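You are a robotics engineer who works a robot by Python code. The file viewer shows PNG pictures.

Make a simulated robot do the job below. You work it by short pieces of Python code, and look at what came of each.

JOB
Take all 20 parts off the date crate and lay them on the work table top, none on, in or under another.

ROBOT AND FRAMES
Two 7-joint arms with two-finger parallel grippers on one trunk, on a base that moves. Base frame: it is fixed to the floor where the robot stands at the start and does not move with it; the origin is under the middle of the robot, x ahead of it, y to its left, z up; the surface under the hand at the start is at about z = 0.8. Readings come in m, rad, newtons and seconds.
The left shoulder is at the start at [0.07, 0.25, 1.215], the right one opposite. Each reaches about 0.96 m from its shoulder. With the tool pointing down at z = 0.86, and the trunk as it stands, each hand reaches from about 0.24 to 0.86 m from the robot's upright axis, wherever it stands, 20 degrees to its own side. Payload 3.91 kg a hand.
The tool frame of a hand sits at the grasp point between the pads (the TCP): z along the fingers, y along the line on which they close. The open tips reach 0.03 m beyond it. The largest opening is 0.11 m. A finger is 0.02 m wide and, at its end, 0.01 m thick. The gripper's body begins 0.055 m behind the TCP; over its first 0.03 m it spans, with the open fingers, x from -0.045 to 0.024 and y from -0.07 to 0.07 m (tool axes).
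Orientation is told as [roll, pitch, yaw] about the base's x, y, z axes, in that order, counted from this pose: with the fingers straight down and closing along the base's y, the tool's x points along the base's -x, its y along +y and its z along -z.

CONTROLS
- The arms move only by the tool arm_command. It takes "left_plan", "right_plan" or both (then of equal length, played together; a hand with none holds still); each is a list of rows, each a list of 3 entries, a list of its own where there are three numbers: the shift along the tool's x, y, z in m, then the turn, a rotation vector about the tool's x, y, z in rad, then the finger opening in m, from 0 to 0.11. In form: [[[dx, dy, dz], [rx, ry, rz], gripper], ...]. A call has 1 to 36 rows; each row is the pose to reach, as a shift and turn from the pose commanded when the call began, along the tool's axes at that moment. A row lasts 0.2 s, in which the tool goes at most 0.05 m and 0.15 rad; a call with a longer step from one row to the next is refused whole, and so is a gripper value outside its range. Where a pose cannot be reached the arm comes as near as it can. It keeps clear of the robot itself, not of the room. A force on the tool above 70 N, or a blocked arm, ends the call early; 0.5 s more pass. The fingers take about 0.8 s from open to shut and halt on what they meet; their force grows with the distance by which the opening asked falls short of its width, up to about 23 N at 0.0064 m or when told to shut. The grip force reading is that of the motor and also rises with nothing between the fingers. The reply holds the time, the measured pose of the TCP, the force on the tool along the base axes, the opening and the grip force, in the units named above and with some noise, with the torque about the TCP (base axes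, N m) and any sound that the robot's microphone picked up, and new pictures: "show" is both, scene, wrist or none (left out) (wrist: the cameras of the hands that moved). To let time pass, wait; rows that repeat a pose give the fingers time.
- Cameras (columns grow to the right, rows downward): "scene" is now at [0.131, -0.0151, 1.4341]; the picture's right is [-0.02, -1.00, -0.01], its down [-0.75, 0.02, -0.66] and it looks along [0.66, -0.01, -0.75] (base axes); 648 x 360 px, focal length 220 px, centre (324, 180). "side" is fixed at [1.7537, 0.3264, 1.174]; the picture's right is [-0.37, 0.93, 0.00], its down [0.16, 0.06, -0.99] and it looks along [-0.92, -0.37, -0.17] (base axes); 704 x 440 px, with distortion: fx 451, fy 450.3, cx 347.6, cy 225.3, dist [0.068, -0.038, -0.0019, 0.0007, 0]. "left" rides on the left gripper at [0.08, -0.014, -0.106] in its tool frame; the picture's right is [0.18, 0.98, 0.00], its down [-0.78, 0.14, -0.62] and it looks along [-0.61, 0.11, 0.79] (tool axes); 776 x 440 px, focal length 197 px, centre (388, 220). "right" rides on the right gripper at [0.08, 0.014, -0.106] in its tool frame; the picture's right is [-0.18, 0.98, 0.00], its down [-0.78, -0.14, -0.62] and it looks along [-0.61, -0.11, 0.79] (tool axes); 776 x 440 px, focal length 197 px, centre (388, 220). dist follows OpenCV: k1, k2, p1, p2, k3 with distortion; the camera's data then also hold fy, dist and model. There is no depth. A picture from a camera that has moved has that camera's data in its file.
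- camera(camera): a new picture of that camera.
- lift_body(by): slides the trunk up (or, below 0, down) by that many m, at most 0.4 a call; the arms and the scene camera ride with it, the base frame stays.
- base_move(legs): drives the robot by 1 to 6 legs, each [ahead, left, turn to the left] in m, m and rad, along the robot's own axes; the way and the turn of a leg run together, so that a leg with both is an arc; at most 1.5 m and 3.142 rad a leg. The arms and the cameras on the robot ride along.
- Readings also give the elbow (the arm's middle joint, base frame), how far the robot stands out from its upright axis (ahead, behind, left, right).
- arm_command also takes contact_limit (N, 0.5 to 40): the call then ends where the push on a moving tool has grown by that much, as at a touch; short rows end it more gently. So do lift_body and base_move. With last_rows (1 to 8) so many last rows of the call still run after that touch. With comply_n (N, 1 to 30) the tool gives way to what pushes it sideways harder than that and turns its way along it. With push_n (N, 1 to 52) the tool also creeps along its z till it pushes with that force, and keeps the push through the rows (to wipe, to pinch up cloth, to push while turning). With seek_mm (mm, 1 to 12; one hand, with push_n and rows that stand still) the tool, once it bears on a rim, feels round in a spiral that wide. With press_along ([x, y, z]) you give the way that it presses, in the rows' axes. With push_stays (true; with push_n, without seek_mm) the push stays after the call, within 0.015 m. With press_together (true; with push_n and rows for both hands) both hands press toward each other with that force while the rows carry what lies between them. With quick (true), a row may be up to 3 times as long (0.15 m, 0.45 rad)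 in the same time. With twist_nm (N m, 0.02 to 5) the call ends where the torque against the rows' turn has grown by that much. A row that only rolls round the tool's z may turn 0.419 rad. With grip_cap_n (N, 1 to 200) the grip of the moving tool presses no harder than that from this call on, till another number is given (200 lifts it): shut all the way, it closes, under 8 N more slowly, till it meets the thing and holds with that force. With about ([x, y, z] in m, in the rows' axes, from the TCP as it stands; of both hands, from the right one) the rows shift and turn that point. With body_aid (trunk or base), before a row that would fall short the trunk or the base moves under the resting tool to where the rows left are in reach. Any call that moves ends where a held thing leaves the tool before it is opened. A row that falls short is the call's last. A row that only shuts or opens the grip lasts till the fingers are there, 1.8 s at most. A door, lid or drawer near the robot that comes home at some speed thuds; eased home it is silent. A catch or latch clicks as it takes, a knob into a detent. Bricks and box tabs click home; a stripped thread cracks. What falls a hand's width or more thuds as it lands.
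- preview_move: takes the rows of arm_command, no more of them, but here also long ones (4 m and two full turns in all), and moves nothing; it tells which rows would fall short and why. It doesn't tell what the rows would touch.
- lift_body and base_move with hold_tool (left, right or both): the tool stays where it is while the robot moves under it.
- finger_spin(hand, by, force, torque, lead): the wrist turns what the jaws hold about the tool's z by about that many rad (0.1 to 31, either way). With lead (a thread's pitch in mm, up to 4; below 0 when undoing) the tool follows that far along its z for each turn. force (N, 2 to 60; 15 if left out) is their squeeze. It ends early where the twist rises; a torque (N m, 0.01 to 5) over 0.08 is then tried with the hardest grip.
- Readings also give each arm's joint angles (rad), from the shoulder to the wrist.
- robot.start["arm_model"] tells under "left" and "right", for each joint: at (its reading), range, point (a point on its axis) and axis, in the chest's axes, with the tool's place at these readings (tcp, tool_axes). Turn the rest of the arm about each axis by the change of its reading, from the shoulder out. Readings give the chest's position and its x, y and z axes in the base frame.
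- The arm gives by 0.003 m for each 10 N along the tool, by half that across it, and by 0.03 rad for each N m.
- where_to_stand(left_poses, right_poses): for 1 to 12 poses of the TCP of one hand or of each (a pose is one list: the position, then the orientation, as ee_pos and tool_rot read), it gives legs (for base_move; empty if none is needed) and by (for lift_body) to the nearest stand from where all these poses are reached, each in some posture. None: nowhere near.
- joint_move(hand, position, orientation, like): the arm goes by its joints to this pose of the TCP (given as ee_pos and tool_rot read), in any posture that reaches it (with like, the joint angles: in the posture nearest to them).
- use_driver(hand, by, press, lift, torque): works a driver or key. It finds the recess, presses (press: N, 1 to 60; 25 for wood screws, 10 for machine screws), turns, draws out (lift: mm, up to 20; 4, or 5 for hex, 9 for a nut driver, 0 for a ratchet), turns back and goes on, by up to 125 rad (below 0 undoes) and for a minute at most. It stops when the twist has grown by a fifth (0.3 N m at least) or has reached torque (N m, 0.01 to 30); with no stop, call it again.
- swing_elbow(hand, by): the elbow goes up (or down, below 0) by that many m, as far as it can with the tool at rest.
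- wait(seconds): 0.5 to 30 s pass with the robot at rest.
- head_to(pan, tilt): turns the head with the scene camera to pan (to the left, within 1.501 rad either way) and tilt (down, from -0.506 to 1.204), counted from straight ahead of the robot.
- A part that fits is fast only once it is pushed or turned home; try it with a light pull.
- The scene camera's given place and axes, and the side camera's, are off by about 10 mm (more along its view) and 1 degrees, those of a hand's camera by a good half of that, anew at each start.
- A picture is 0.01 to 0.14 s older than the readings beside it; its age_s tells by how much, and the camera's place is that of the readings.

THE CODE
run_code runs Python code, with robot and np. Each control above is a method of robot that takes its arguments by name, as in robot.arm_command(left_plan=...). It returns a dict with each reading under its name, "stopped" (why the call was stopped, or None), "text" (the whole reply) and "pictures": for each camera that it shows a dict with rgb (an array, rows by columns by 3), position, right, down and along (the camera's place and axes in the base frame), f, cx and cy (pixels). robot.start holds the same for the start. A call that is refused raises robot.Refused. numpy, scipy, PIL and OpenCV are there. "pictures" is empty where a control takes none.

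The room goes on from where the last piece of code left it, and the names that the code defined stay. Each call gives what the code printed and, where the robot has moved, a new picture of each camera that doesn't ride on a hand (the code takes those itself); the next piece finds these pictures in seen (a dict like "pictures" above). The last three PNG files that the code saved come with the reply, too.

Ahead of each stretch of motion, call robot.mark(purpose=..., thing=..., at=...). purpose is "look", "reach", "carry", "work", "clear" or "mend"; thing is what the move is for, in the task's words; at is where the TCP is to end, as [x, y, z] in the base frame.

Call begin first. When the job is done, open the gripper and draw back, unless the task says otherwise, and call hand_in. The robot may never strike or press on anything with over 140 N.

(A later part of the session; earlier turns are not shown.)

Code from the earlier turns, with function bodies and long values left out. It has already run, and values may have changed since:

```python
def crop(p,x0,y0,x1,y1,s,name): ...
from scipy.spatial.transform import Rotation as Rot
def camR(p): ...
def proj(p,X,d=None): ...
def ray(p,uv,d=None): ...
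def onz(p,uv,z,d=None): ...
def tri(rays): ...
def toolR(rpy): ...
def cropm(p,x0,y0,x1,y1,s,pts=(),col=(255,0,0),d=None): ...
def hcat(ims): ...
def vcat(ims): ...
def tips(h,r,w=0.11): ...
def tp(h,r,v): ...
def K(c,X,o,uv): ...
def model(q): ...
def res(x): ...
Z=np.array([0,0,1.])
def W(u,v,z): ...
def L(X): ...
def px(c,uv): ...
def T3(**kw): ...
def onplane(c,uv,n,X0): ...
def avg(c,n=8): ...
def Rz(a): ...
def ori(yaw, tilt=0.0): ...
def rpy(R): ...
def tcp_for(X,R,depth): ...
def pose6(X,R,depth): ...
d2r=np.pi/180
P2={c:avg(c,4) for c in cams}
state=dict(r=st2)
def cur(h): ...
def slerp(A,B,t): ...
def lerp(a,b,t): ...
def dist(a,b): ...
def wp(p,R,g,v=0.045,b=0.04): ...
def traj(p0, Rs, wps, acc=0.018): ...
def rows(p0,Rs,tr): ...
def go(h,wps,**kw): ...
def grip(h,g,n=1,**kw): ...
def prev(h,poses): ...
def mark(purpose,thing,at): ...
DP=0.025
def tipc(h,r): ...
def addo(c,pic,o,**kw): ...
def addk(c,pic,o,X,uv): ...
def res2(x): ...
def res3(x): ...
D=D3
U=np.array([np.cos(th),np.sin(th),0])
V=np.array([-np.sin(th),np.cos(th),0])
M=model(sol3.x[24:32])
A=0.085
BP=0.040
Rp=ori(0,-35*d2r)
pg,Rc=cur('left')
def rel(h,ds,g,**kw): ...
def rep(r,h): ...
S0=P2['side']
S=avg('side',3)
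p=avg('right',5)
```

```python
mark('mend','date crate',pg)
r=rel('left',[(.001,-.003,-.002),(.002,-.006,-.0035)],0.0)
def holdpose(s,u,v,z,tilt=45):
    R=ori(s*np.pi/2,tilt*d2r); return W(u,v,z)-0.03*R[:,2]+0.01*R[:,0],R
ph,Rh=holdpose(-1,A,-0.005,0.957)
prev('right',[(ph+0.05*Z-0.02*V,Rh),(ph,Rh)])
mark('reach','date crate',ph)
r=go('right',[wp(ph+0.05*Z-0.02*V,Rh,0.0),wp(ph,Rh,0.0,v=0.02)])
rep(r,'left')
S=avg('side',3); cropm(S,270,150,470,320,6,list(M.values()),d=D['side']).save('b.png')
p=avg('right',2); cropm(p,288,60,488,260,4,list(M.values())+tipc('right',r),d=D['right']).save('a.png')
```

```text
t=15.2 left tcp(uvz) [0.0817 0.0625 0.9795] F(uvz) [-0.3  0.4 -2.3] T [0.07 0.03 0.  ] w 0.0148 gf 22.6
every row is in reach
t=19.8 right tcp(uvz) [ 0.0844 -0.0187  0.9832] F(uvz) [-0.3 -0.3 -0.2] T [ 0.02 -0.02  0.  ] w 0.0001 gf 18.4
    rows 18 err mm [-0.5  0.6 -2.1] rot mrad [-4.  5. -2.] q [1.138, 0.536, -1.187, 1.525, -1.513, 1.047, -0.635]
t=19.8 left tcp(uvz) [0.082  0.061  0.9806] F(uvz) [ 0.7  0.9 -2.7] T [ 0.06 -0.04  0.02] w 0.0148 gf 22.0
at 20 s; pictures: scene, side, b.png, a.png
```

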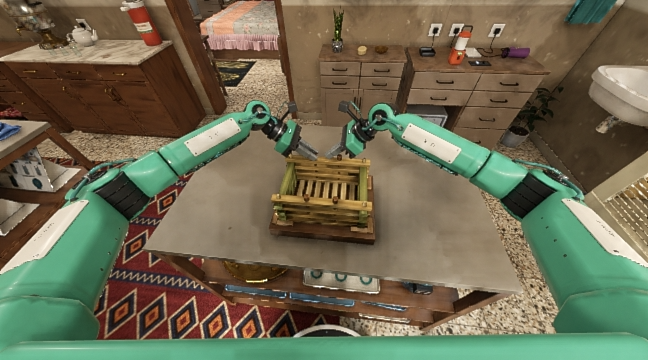

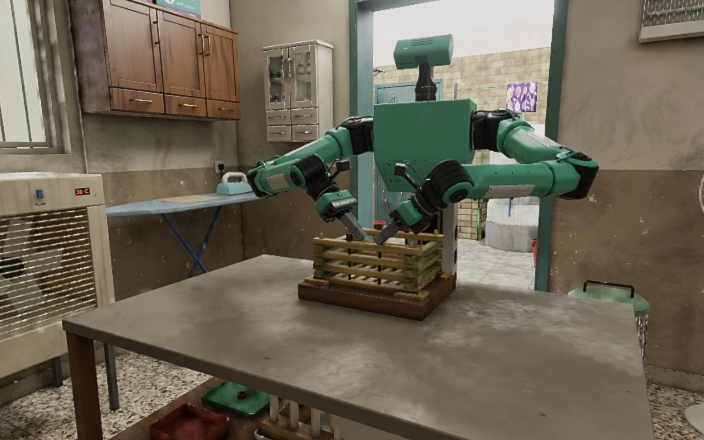

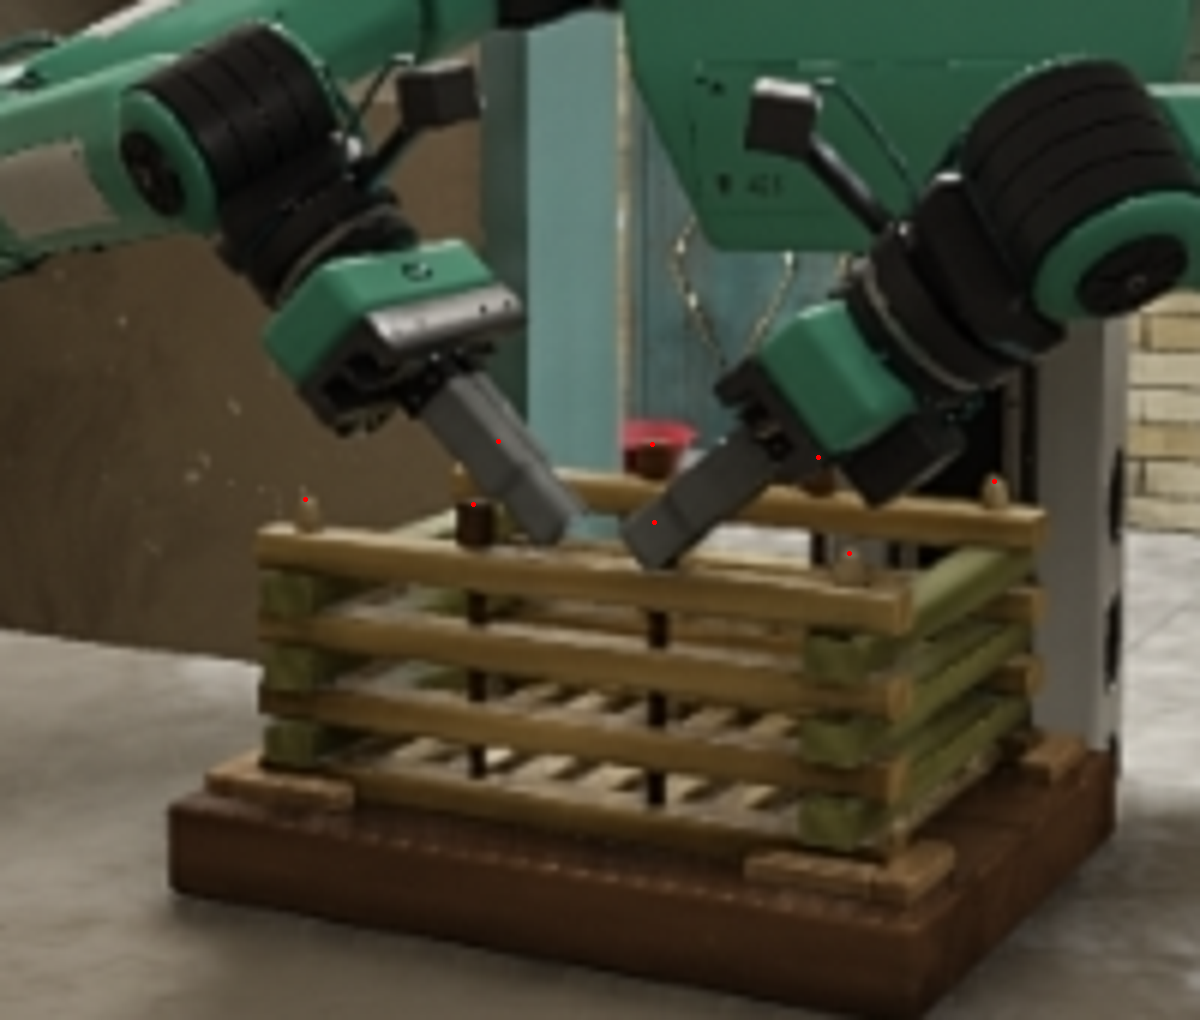

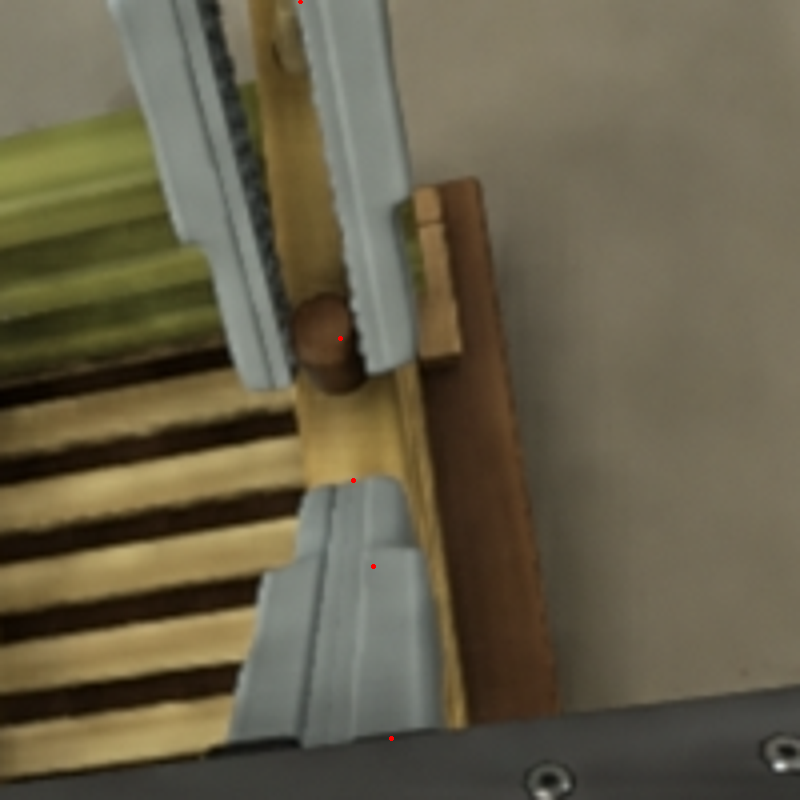

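```python
def press(h,n=22,nrows=4,g=0.0):
    p0,Rs=cur(h)
    r=robot.arm_command(**{h+'_plan':[[[0,0,0],[0,0,0],g]]*nrows},push_n=n,push_stays=True,press_along=[float(a) for a in Rs.T@(-Z)]); state['r']=r; rep(r,h); return r
mark('work','date crate',cur('right')[0]-0.005*Z)
r=press('right'); rep(r,'left')
if r['right_ft_force'][2]>15:
    pl,Rl=cur('left'); mark('work','pin of the date crate',pl+0.14*Z)
    r=rel('left',[(0,0,z) for z in (.003,.006,.009,.012,.015)],0.0,contact_limit=30); rep(r,'right')
S=avg('side',3); cropm(S,270,150,470,320,6,list(M.values()),d=D['side']).save('b.png')
p=avg('right',2); cropm(p,288,60,488,260,4).save('a.png')
```

```text
t=21.1 right tcp(uvz) [ 0.0843 -0.0191  0.9799] F(uvz) [ 0.3 -0.5 22.6] T [0.33 0.01 0.06] w 0.0001 gf 18.1
t=21.1 left tcp(uvz) [0.0811 0.0601 0.9793] F(uvz) [ 0.8  1.3 -3.6] T [ 0.11 -0.14  0.01] w 0.0148 gf 23.1
t=23.1 left tcp(uvz) [0.0821 0.0594 0.9946] F(uvz) [-0.7 -1.2 -0.4] T [ 0.01  0.02 -0.01] w 0.0148 gf 22.6
    ['heard: pop']
t=23.1 right tcp(uvz) [ 0.0845 -0.0192  0.9798] F(uvz) [-0.8 -0.2 23.7] T [ 0.33 -0.03  0.  ] w 0.0001 gf 17.9
    ['heard: pop']
at 23 s; pictures: scene, side, b.png, a.png
```

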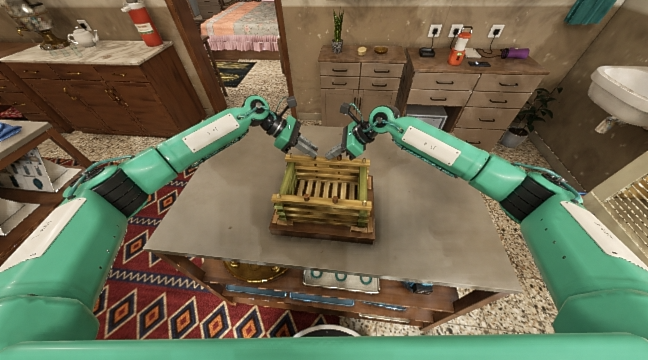

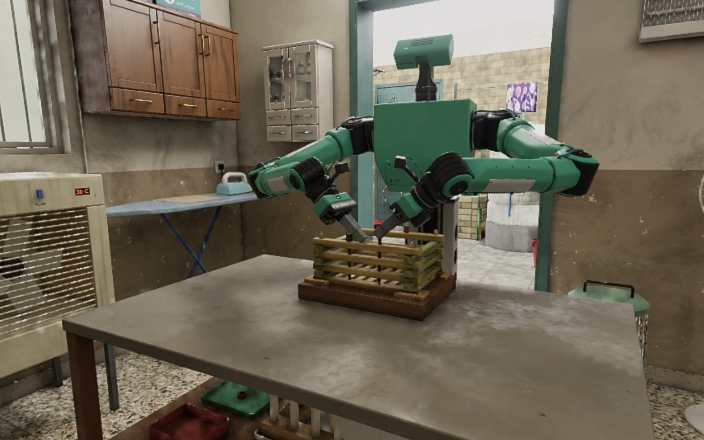

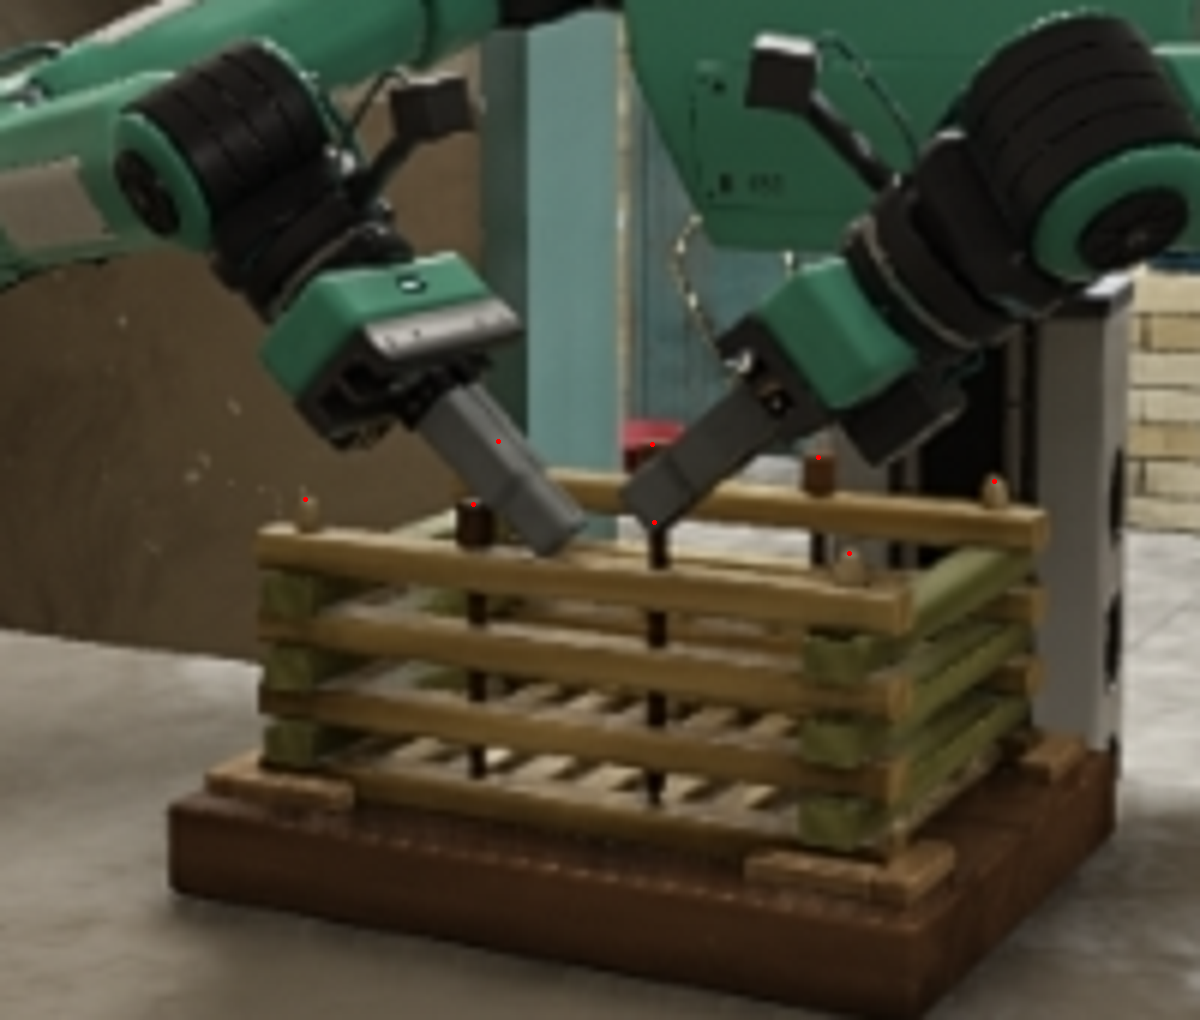

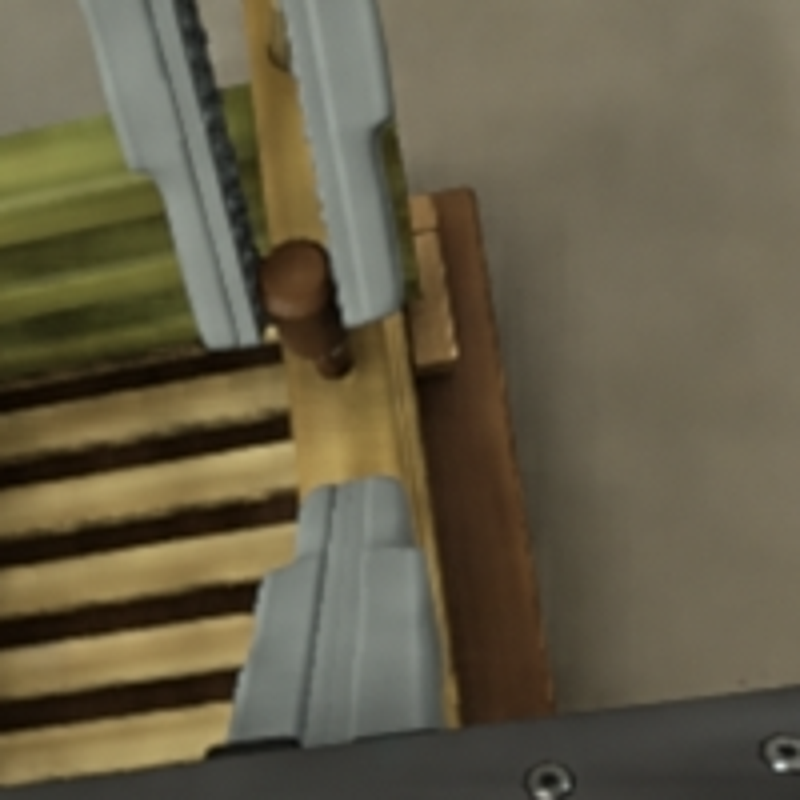

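```python
pl,Rl=cur('left')
Xp=W(.24,.33,.812)
mark('carry','pin of the date crate',tcp_for(Xp,Rp,DP))
top=pl+0.135*Z
r=go('left',[wp(top,Rl,0.0,v=0.028,b=0.025),wp(tcp_for(W(.22,.30,.97),Rp,DP),slerp(Rl,Rp,0.85),0.0,b=0.06),wp(tcp_for(Xp+0.018*Z,Rp,DP),Rp,0.0,v=0.035)])
rep(r,'right')
S=avg('side',3); cropm(S,380,150,680,400,4).save('b.png')
p=avg('left',2); cropm(p,238,0,538,260,4).save('a.png')
```

```text
t=28.4 left tcp(uvz) [0.2264 0.3302 0.8517] F(uvz) [ 0.2 -0.4 -0.5] T [ 0.01 -0.01  0.02] w 0.0148 gf 22.3
    rows 24 err mm [0.8 0.1 1.2] rot mrad [ 1. -4.  0.] q [1.234, 0.541, -1.534, 0.953, -1.979, 0.719, -2.702]
t=28.4 right tcp(uvz) [ 0.0847 -0.0191  0.9798] F(uvz) [-0.3 -0.4 23. ] T [ 0.35 -0.01  0.  ] w 0.0001 gf 18.1
at 28 s; pictures: scene, side, b.png, a.png
```

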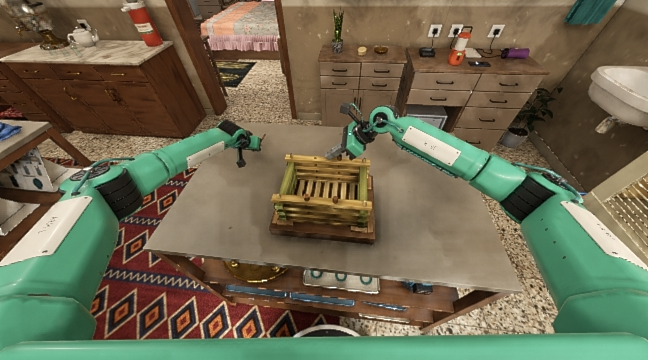

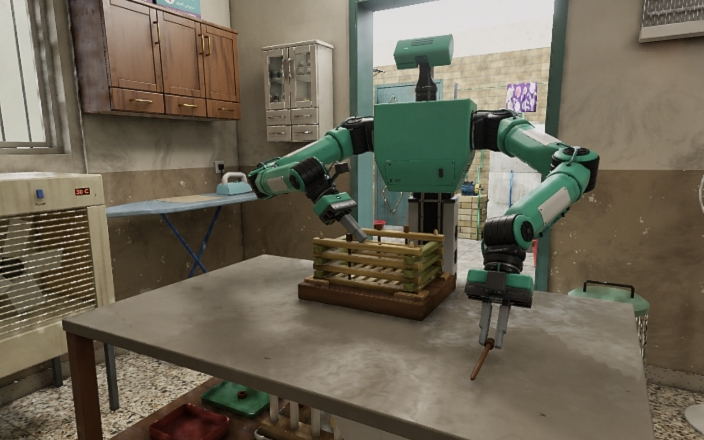

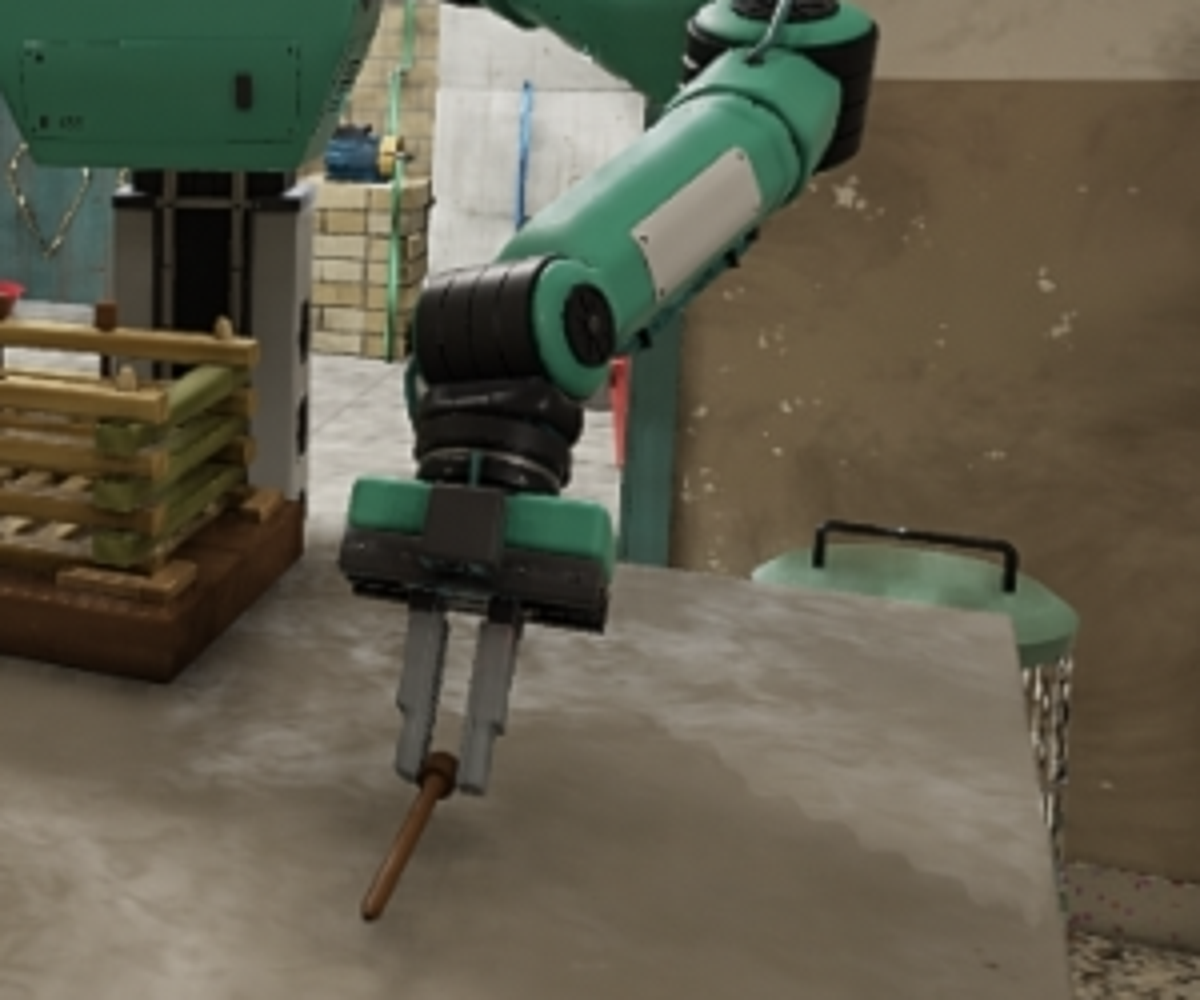

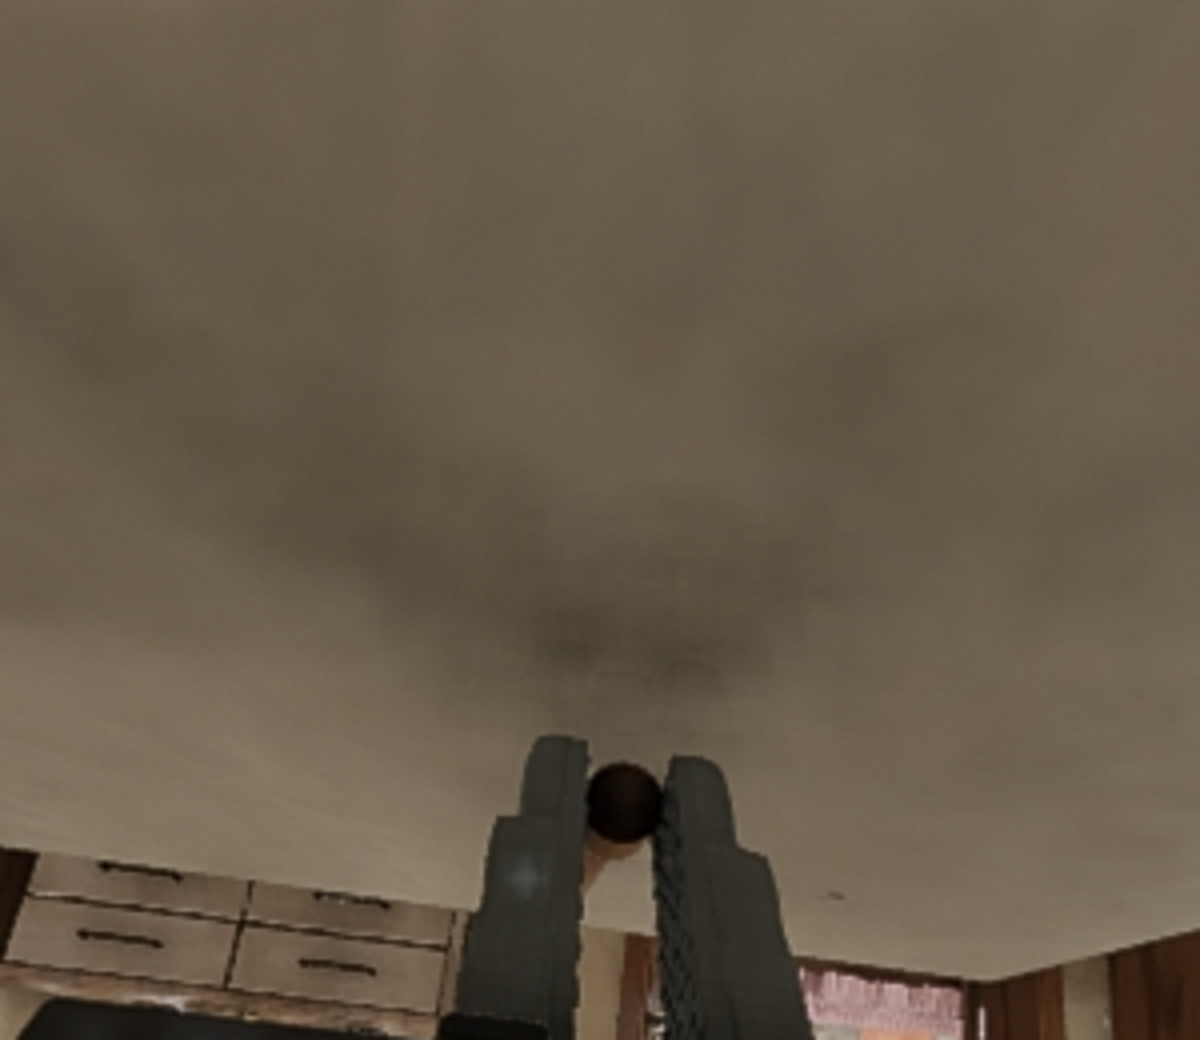

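```python
r=rel('left',[(0,0,-z) for z in (.005,.01,.014,.017,.019,.021,.023,.025,.027)],0.0,contact_limit=3)
p1,R1=cur('left'); print('lowest finger edge z',min((p1+R1@np.array([x,0,.03]))[2] for x in(.01,-.01)))
S=avg('side',3); cropm(S,440,290,540,400,8).save('b.png')
```

```text
t=30.6 left tcp(uvz) [0.2253 0.331  0.8301] F(uvz) [-0.3  1.   0.8] T [-0.01 -0.04 -0.01] w 0.0149 gf 22.8
    ["stopped in row 9 (left hand): the force on the tool changed by as much as was asked; the commanded pose now lies on the row's line, as far along as the tool got"]
lowest finger edge z 0.7998364164979389
at 31 s; pictures: scene, side, b.png
```

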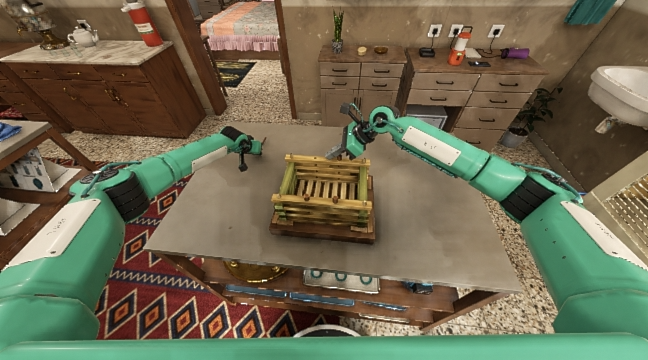

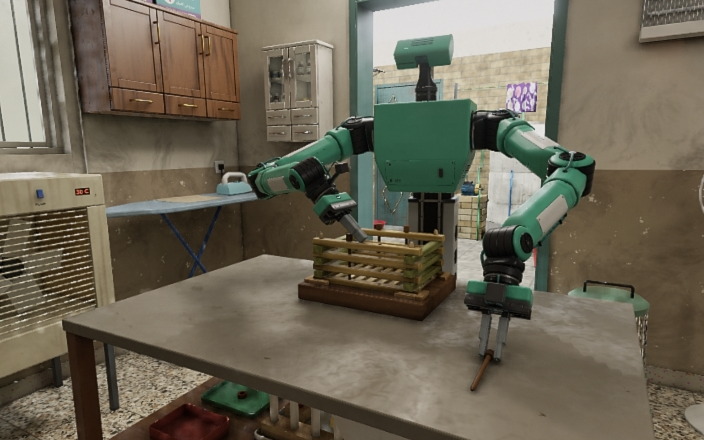

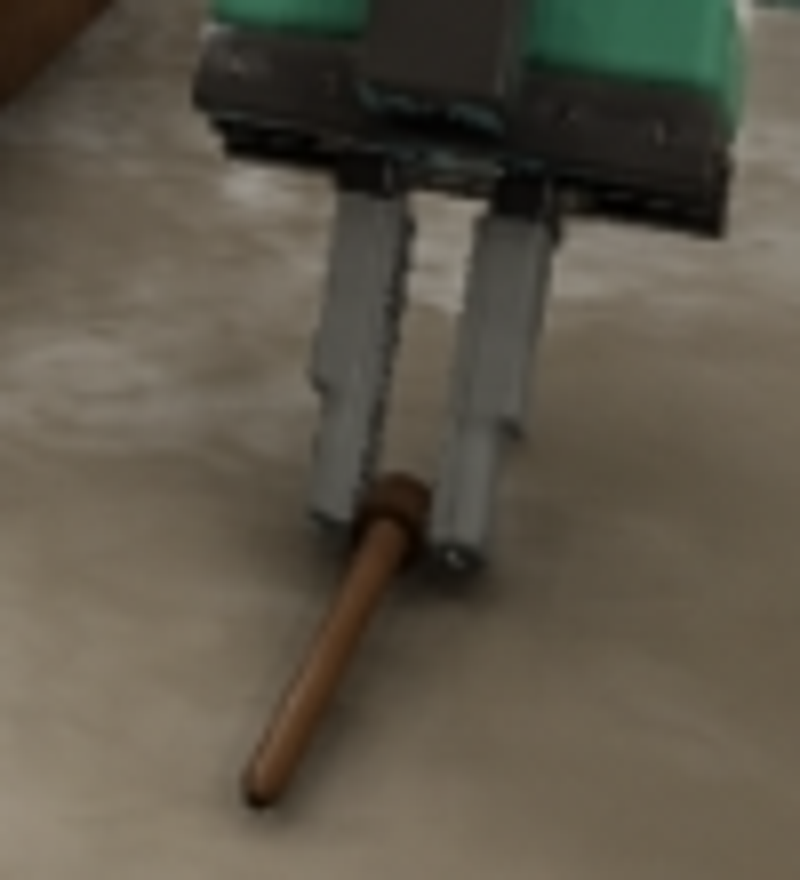

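```python
HS={'left':1,'right':-1}
def release(h,thing,g,up):
    p0,Rs=cur(h); mark('clear',thing,p0+up)
    tr=[(p0,Rs,g)]*2+traj(p0,Rs,[wp(p0+up,Rs,g)])
    r=robot.arm_command(**{h+'_plan':rows(p0,Rs,tr)}); state['r']=r; rep(r,h); return r
release('left','pin of the date crate',0.03,0.06*Z-0.02*U)
du,dv=-0.002,0.0005
def pinpose(s,su): 
    R=ori(s*np.pi/2,50*d2r); return tcp_for(W(su*A+du,s*BP+dv,.9635),R,DP),R
pq,Rq=pinpose(-1,1); p0,Rs=cur('right')
mark('reach','pin of the date crate',pq)
r=go('right',[wp(p0+0.022*Z-0.006*V,Rs,0.036,v=0.012,b=0.012),wp(pq+0.018*Z,Rq,0.036,v=0.014,b=0.012),wp(pq,Rq,0.036,v=0.012)])
p=avg('right',2); cropm(p,308,110,468,260,6,tipc('right',r),d=D['right']).save('a.png')
```

```text
t=32.5 left tcp(uvz) [0.2048 0.331  0.8891] F(uvz) [ 0.5 -0.7  0.1] T [ 0.   -0.01  0.02] w 0.0298 gf 0.3
t=34.2 right tcp(uvz) [ 0.0832 -0.0572  0.9687] F(uvz) [-1.1 -0.3  0.6] T [ 0.01  0.01 -0.02] w 0.0361 gf 0.1
    rows 6 err mm [  0.4   1.5 -10.9] rot mrad [-18.  10.   1.] q [1.058, 0.621, -1.133, 1.553, -1.436, 1.012, -0.754]
at 34 s; pictures: scene, side, a.png
```

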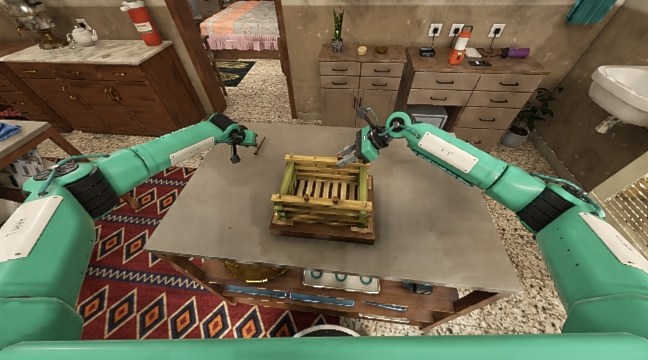

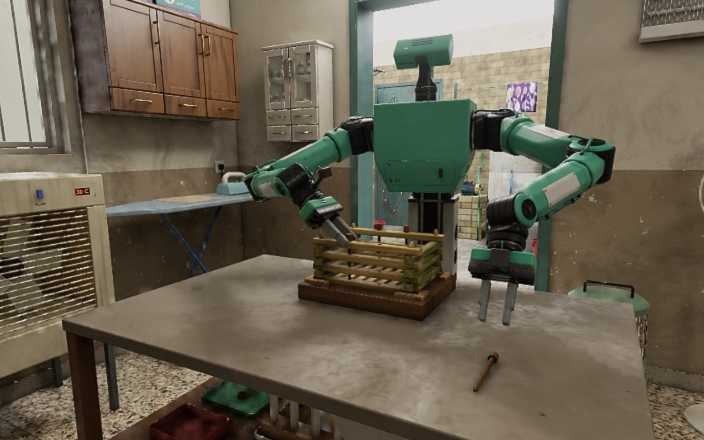

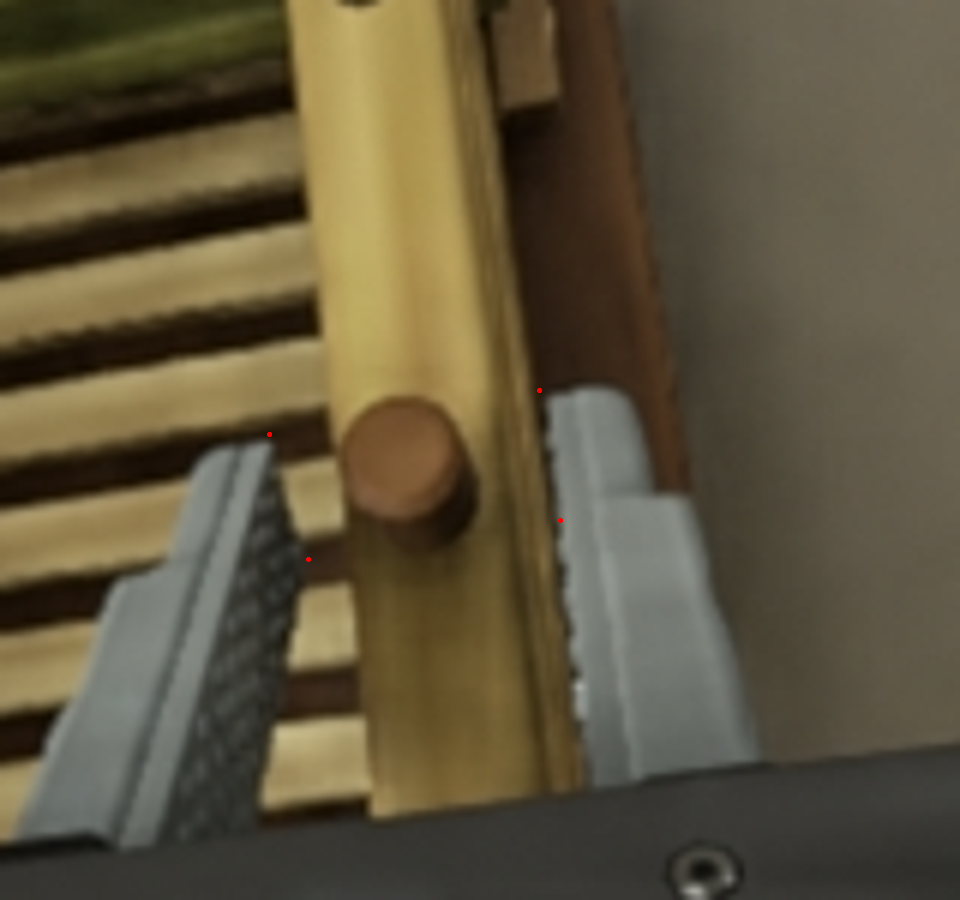

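```python
mark('reach','pin of the date crate',pq)
r=go('right',[wp(pq,Rq,0.036,v=0.012)])
r=grip('right',0.0)
ph,Rh=holdpose(1,A+du,0.005,0.956)
mark('reach','date crate',ph)
p0,Rs=cur('left')
r=go('left',[wp(W(.16,.24,1.05),slerp(Rs,Rh,0.55),0.0,b=0.08),wp(ph+0.045*Z+0.02*V,Rh,0.0,b=0.035),wp(ph,Rh,0.0,v=0.02)])
S=avg('side',3); cropm(S,270,150,470,320,6).save('b.png')
```

```text
t=35.1 right tcp(uvz) [ 0.0827 -0.0578  0.979 ] F(uvz) [ 0.9 -0.4 -0.3] T [ 0.03  0.01 -0.01] w 0.0361 gf 0.0
    rows 2 err mm [-0.2  0.9 -0.6] rot mrad [-3. -1.  4.] q [1.061, 0.632, -1.121, 1.569, -1.429, 1.009, -0.754]
t=35.6 right tcp(uvz) [ 0.084  -0.0589  0.9805] F(uvz) [0.7 0.2 0.7] T [0.05 0.02 0.01] w 0.0149 gf 23.4
t=40.7 left tcp(uvz) [0.0828 0.0185 0.9859] F(uvz) [-0.5  0.3 -0.4] T [ 0.01 -0.01  0.02] w 0.0002 gf 18.1
    rows 20 err mm [-0.3 -0.6  1.6] rot mrad [ 0. -2. -1.] q [1.213, 0.443, -1.26, 1.354, -1.283, 1.141, -0.976]
at 41 s; pictures: scene, side, b.png
```

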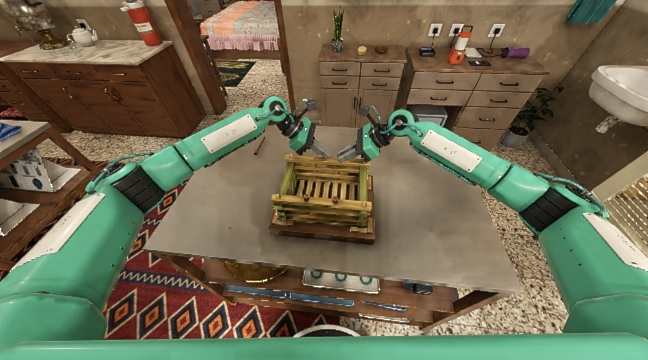

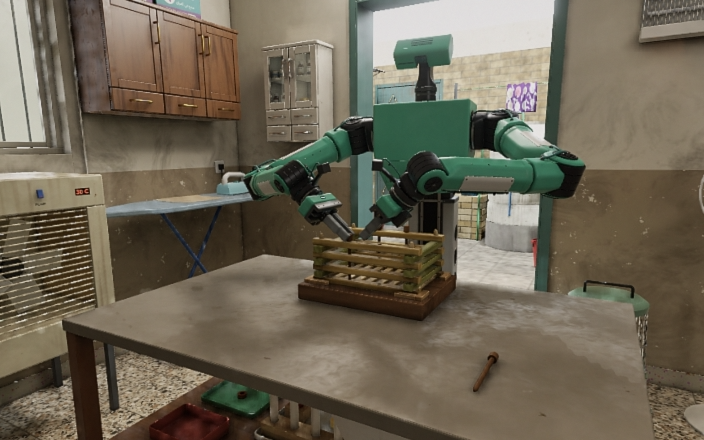

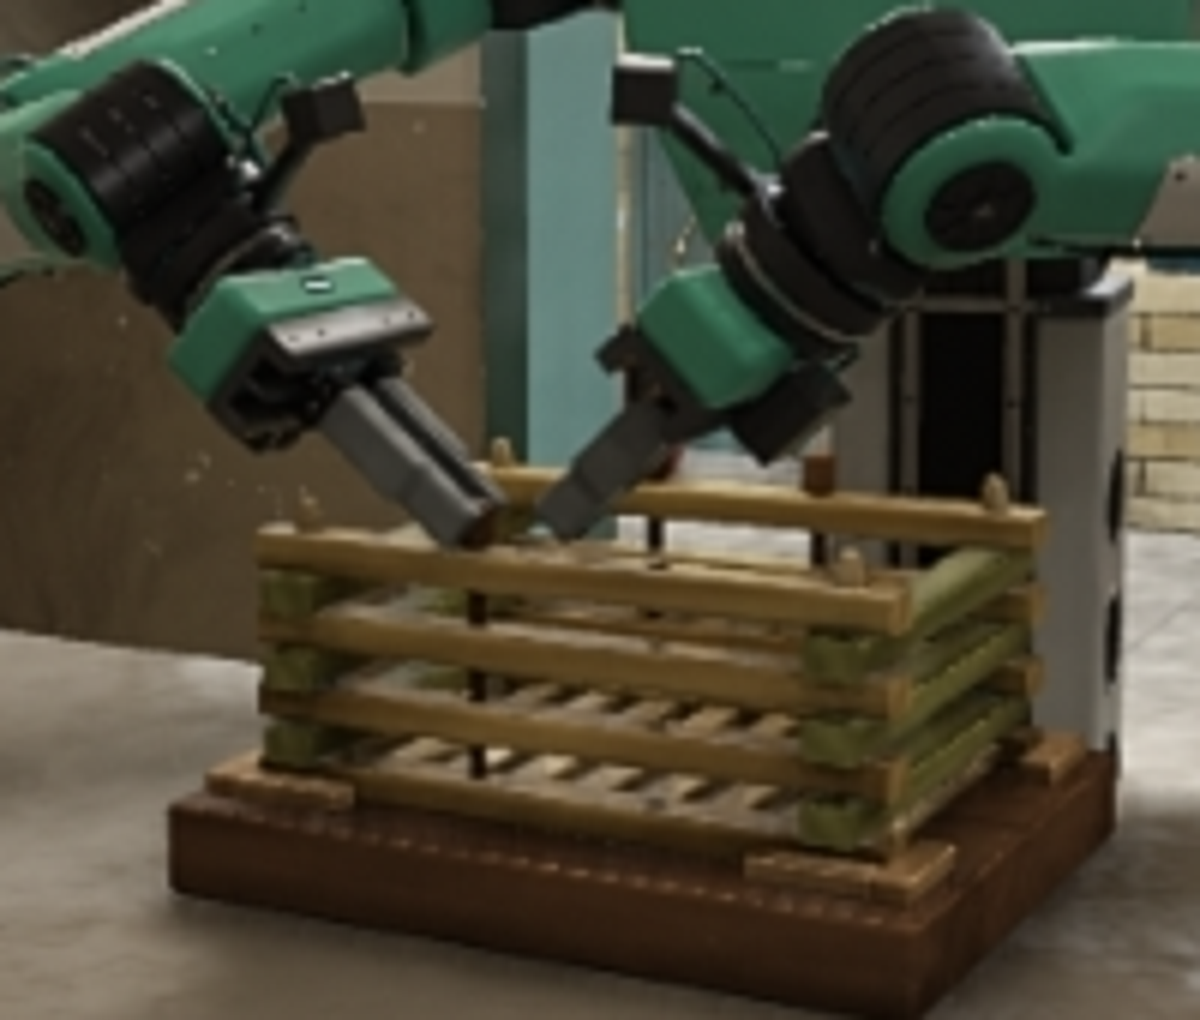

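```python
OV={}
def meas(h):
    r=state['r']; return np.array(r[h+'_ee_pos'],float),toolR(r[h+'_tool_rot'])
def cur(h): return OV.get(h) or meas(h)
def send(h,tr,**kw):
    p0,Rs=cur(h)
    r=robot.arm_command(**{h+'_plan':rows(p0,Rs,tr)},**kw); state['r']=r; OV.pop(h,None); rep(r,h)
    p,R=meas(h); print('    rows',len(tr),'err mm',np.round((p-tr[-1][0])*1000,1),'mrad',np.round(Rot.from_matrix(R@tr[-1][1].T).as_rotvec()*1000,0),'q',r[h+'_joint angles'])
    return r
def go(h,wps,**kw): return send(h,traj(*cur(h),wps),**kw)
def press(h,n=22,nrows=4,g=0.0,thing='date crate'):
    p0,Rs=cur(h); mark('work',thing,p0-0.005*Z)
    r=robot.arm_command(**{h+'_plan':[[[0,0,0],[0,0,0],g]]*nrows},push_n=n,push_stays=True,press_along=[float(a) for a in Rs.T@(-Z)]); state['r']=r; rep(r,h)
    OV[h]=(np.r_[p0[:2],r[h+'_ee_pos'][2]-0.00047*r[h+'_ft_force'][2]],Rs); return r
def pull(h,thing,zs=(.003,.006,.009,.012,.015,.018),lim=30):
    pl,Rl=cur(h); mark('work',thing,pl+zs[-1]*Z)
    return rel(h,[(0,0,z) for z in zs],0.0,contact_limit=lim)
def freed(r,h): return r['stopped'] is None and abs(r[h+'_ft_force'][2])<2.5 and r[h+'_grip_width']>0.008
def laypin(h,u,v):
    s=HS[h]; pl,Rl=cur(h); Rp=ori(0,-35*d2r); Xp=W(u,v,.8108)
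    mark('carry','pin of the date crate',tcp_for(Xp,Rp,DP))
    top=np.r_[pl[:2],1.127]
    return go(h,[wp(top,Rl,0.0,v=0.028,b=0.025),wp(tcp_for(W(u-.02,s*max(abs(v)-.03,.25),.97),Rp,DP),slerp(Rl,Rp,0.85),0.0,b=0.06),wp(tcp_for(Xp+0.015*Z,Rp,DP),Rp,0.0,v=0.035,b=0.005),wp(tcp_for(Xp,Rp,DP),Rp,0.0,v=0.007)])
r=press('left')
assert r['left_ft_force'][2]>15
r=pull('right','pin of the date crate')
if freed(r,'right'):
    r=laypin('right',.24,-.33)
S=avg('side',3); cropm(S,150,150,470,340,4).save('b.png')
```

```text
t=41.8 left tcp(uvz) [0.0835 0.0181 0.9794] F(uvz) [-0.6  1.1 21.5] T [-0.28  0.02  0.01] w 0.0002 gf 18.5
t=44.0 right tcp(uvz) [ 0.0834 -0.0595  0.9975] F(uvz) [-0.2 -0.5 -0.4] T [-0.04 -0.01  0.  ] w 0.0149 gf 22.8
    ['heard: pop']
t=49.5 right tcp(uvz) [ 0.2249 -0.3289  0.8308] F(uvz) [0.6 0.3 0.8] T [ 0.03 -0.04  0.03] w 0.0149 gf 23.0
    rows 26 err mm [-0.6  1.2 -0.5] mrad [ 1. -2.  3.] q [1.124, 0.782, -1.468, 1.328, -2.337, 0.869, -2.203]
at 50 s; pictures: scene, side, b.png
```

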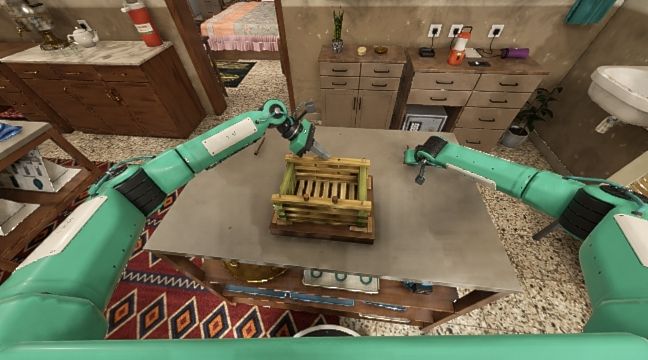

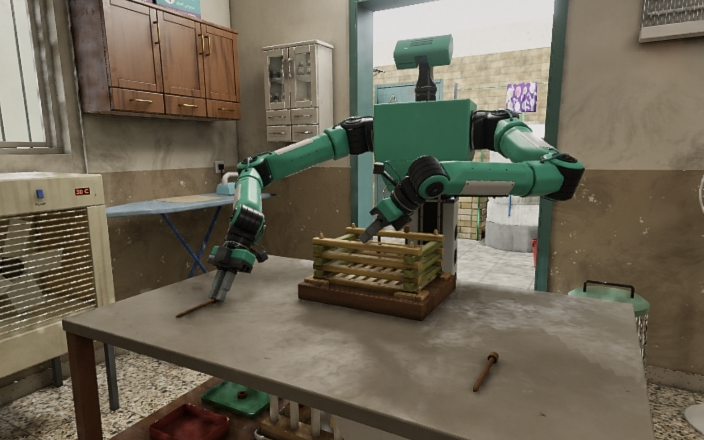

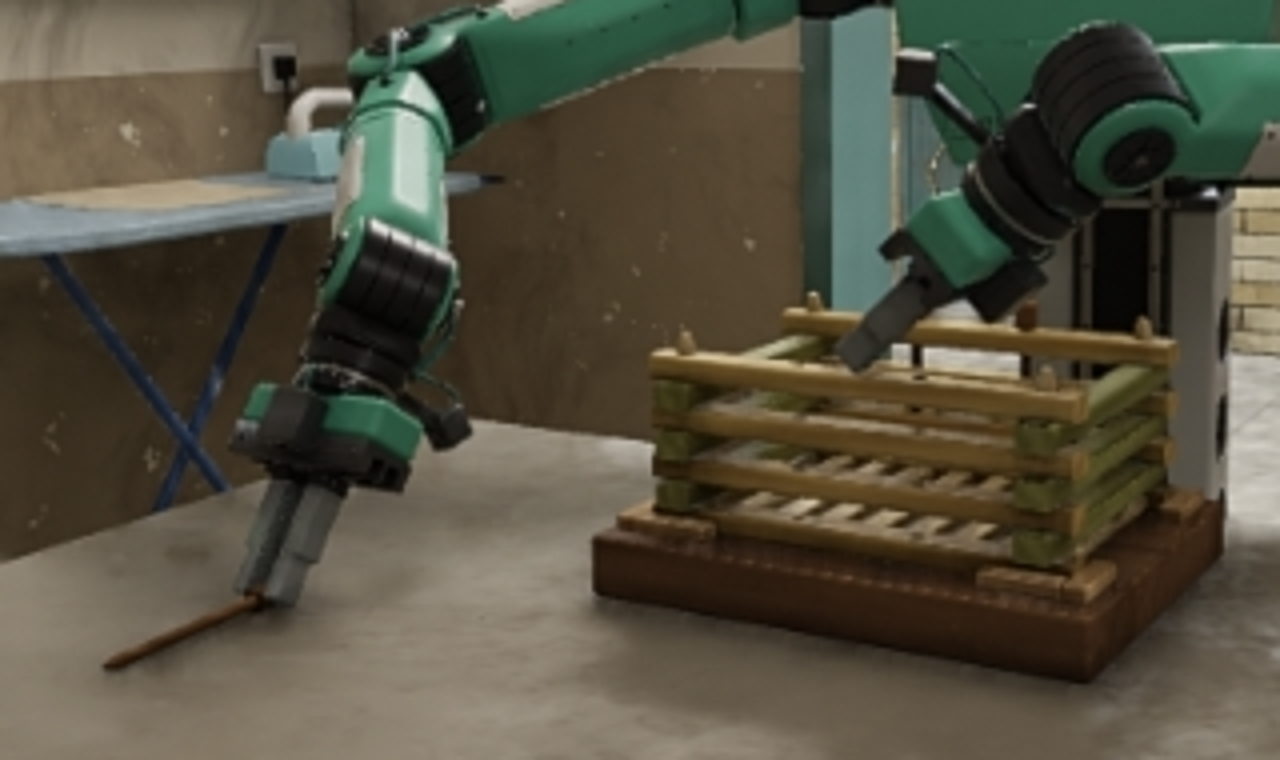

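```python
def release(h,thing,g,up):
    p0,Rs=cur(h); mark('clear',thing,p0+up)
    return send(h,[(p0,Rs,g)]*2+traj(p0,Rs,[wp(p0+up,Rs,g)]))
release('right','pin of the date crate',0.03,0.06*Z-0.02*U)
pq,Rq=pinpose(1,-1); p0,Rs=cur('left')
mark('reach','pin of the date crate',pq)
r=go('left',[wp(p0+0.05*Z,Rs,0.036,v=0.03,b=0.03),wp(pq+0.045*Z,Rq,0.036,b=0.025),wp(pq,Rq,0.036,v=0.014)])
p=avg('left',2); cropm(p,308,110,468,260,5,tipc('left',r),d=D['left']).save('a.png')
assert np.linalg.norm(meas('left')[0]-pq)<0.004
r=grip('left',0.0)
assert r['left_grip_width']>0.012
ph,Rh=holdpose(-1,-A+du,-0.005,0.956)
mark('reach','date crate',ph)
p0,Rs=cur('right')
r=go('right',[wp(W(.10,-.25,1.05),slerp(Rs,Rh,0.5),0.0,b=0.08),wp(ph+0.045*Z-0.02*V,Rh,0.0,b=0.035),wp(ph,Rh,0.0,v=0.02)])
p=avg('right',2); cropm(p,288,60,488,260,4).save('b.png')
```

```text
t=51.3 right tcp(uvz) [ 0.2055 -0.3287  0.8915] F(uvz) [ 0.1 -0.3 -0.5] T [ 0.01 -0.01 -0.02] w 0.0297 gf 0.0
    rows 6 err mm [0.6 0.1 0.7] mrad [3. 7. 2.] q [1.206, 0.86, -1.471, 1.489, -2.292, 0.983, -2.182]
t=53.8 left tcp(uvz) [-0.0879  0.0599  0.9787] F(uvz) [ 0.1 -0.3 -0.1] T [-0.02 -0.   -0.04] w 0.0361 gf 0.0
    rows 10 err mm [-0.9  0.4 -0.9] mrad [-5.  3. -4.] q [1.04, 0.817, -1.25, 1.951, -1.319, 0.948, -0.82]
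t=54.3 left tcp(uvz) [-0.0875  0.0597  0.9786] F(uvz) [ 0.1 -0.7 -0.3] T [-0.02  0.02  0.01] w 0.0229 gf 23.3
t=59.3 right tcp(uvz) [-0.0866 -0.0182  0.9832] F(uvz) [1.2 1.  0.8] T [ 0.01 -0.05  0.  ] w 0.0 gf 18.4
    rows 20 err mm [ 0.5  0.9 -1.1] mrad [-6. -3.  1.] q [1.042, 0.688, -1.243, 2.079, -1.808, 0.977, -0.18]
at 59 s; pictures: scene, side, a.png, b.png
```

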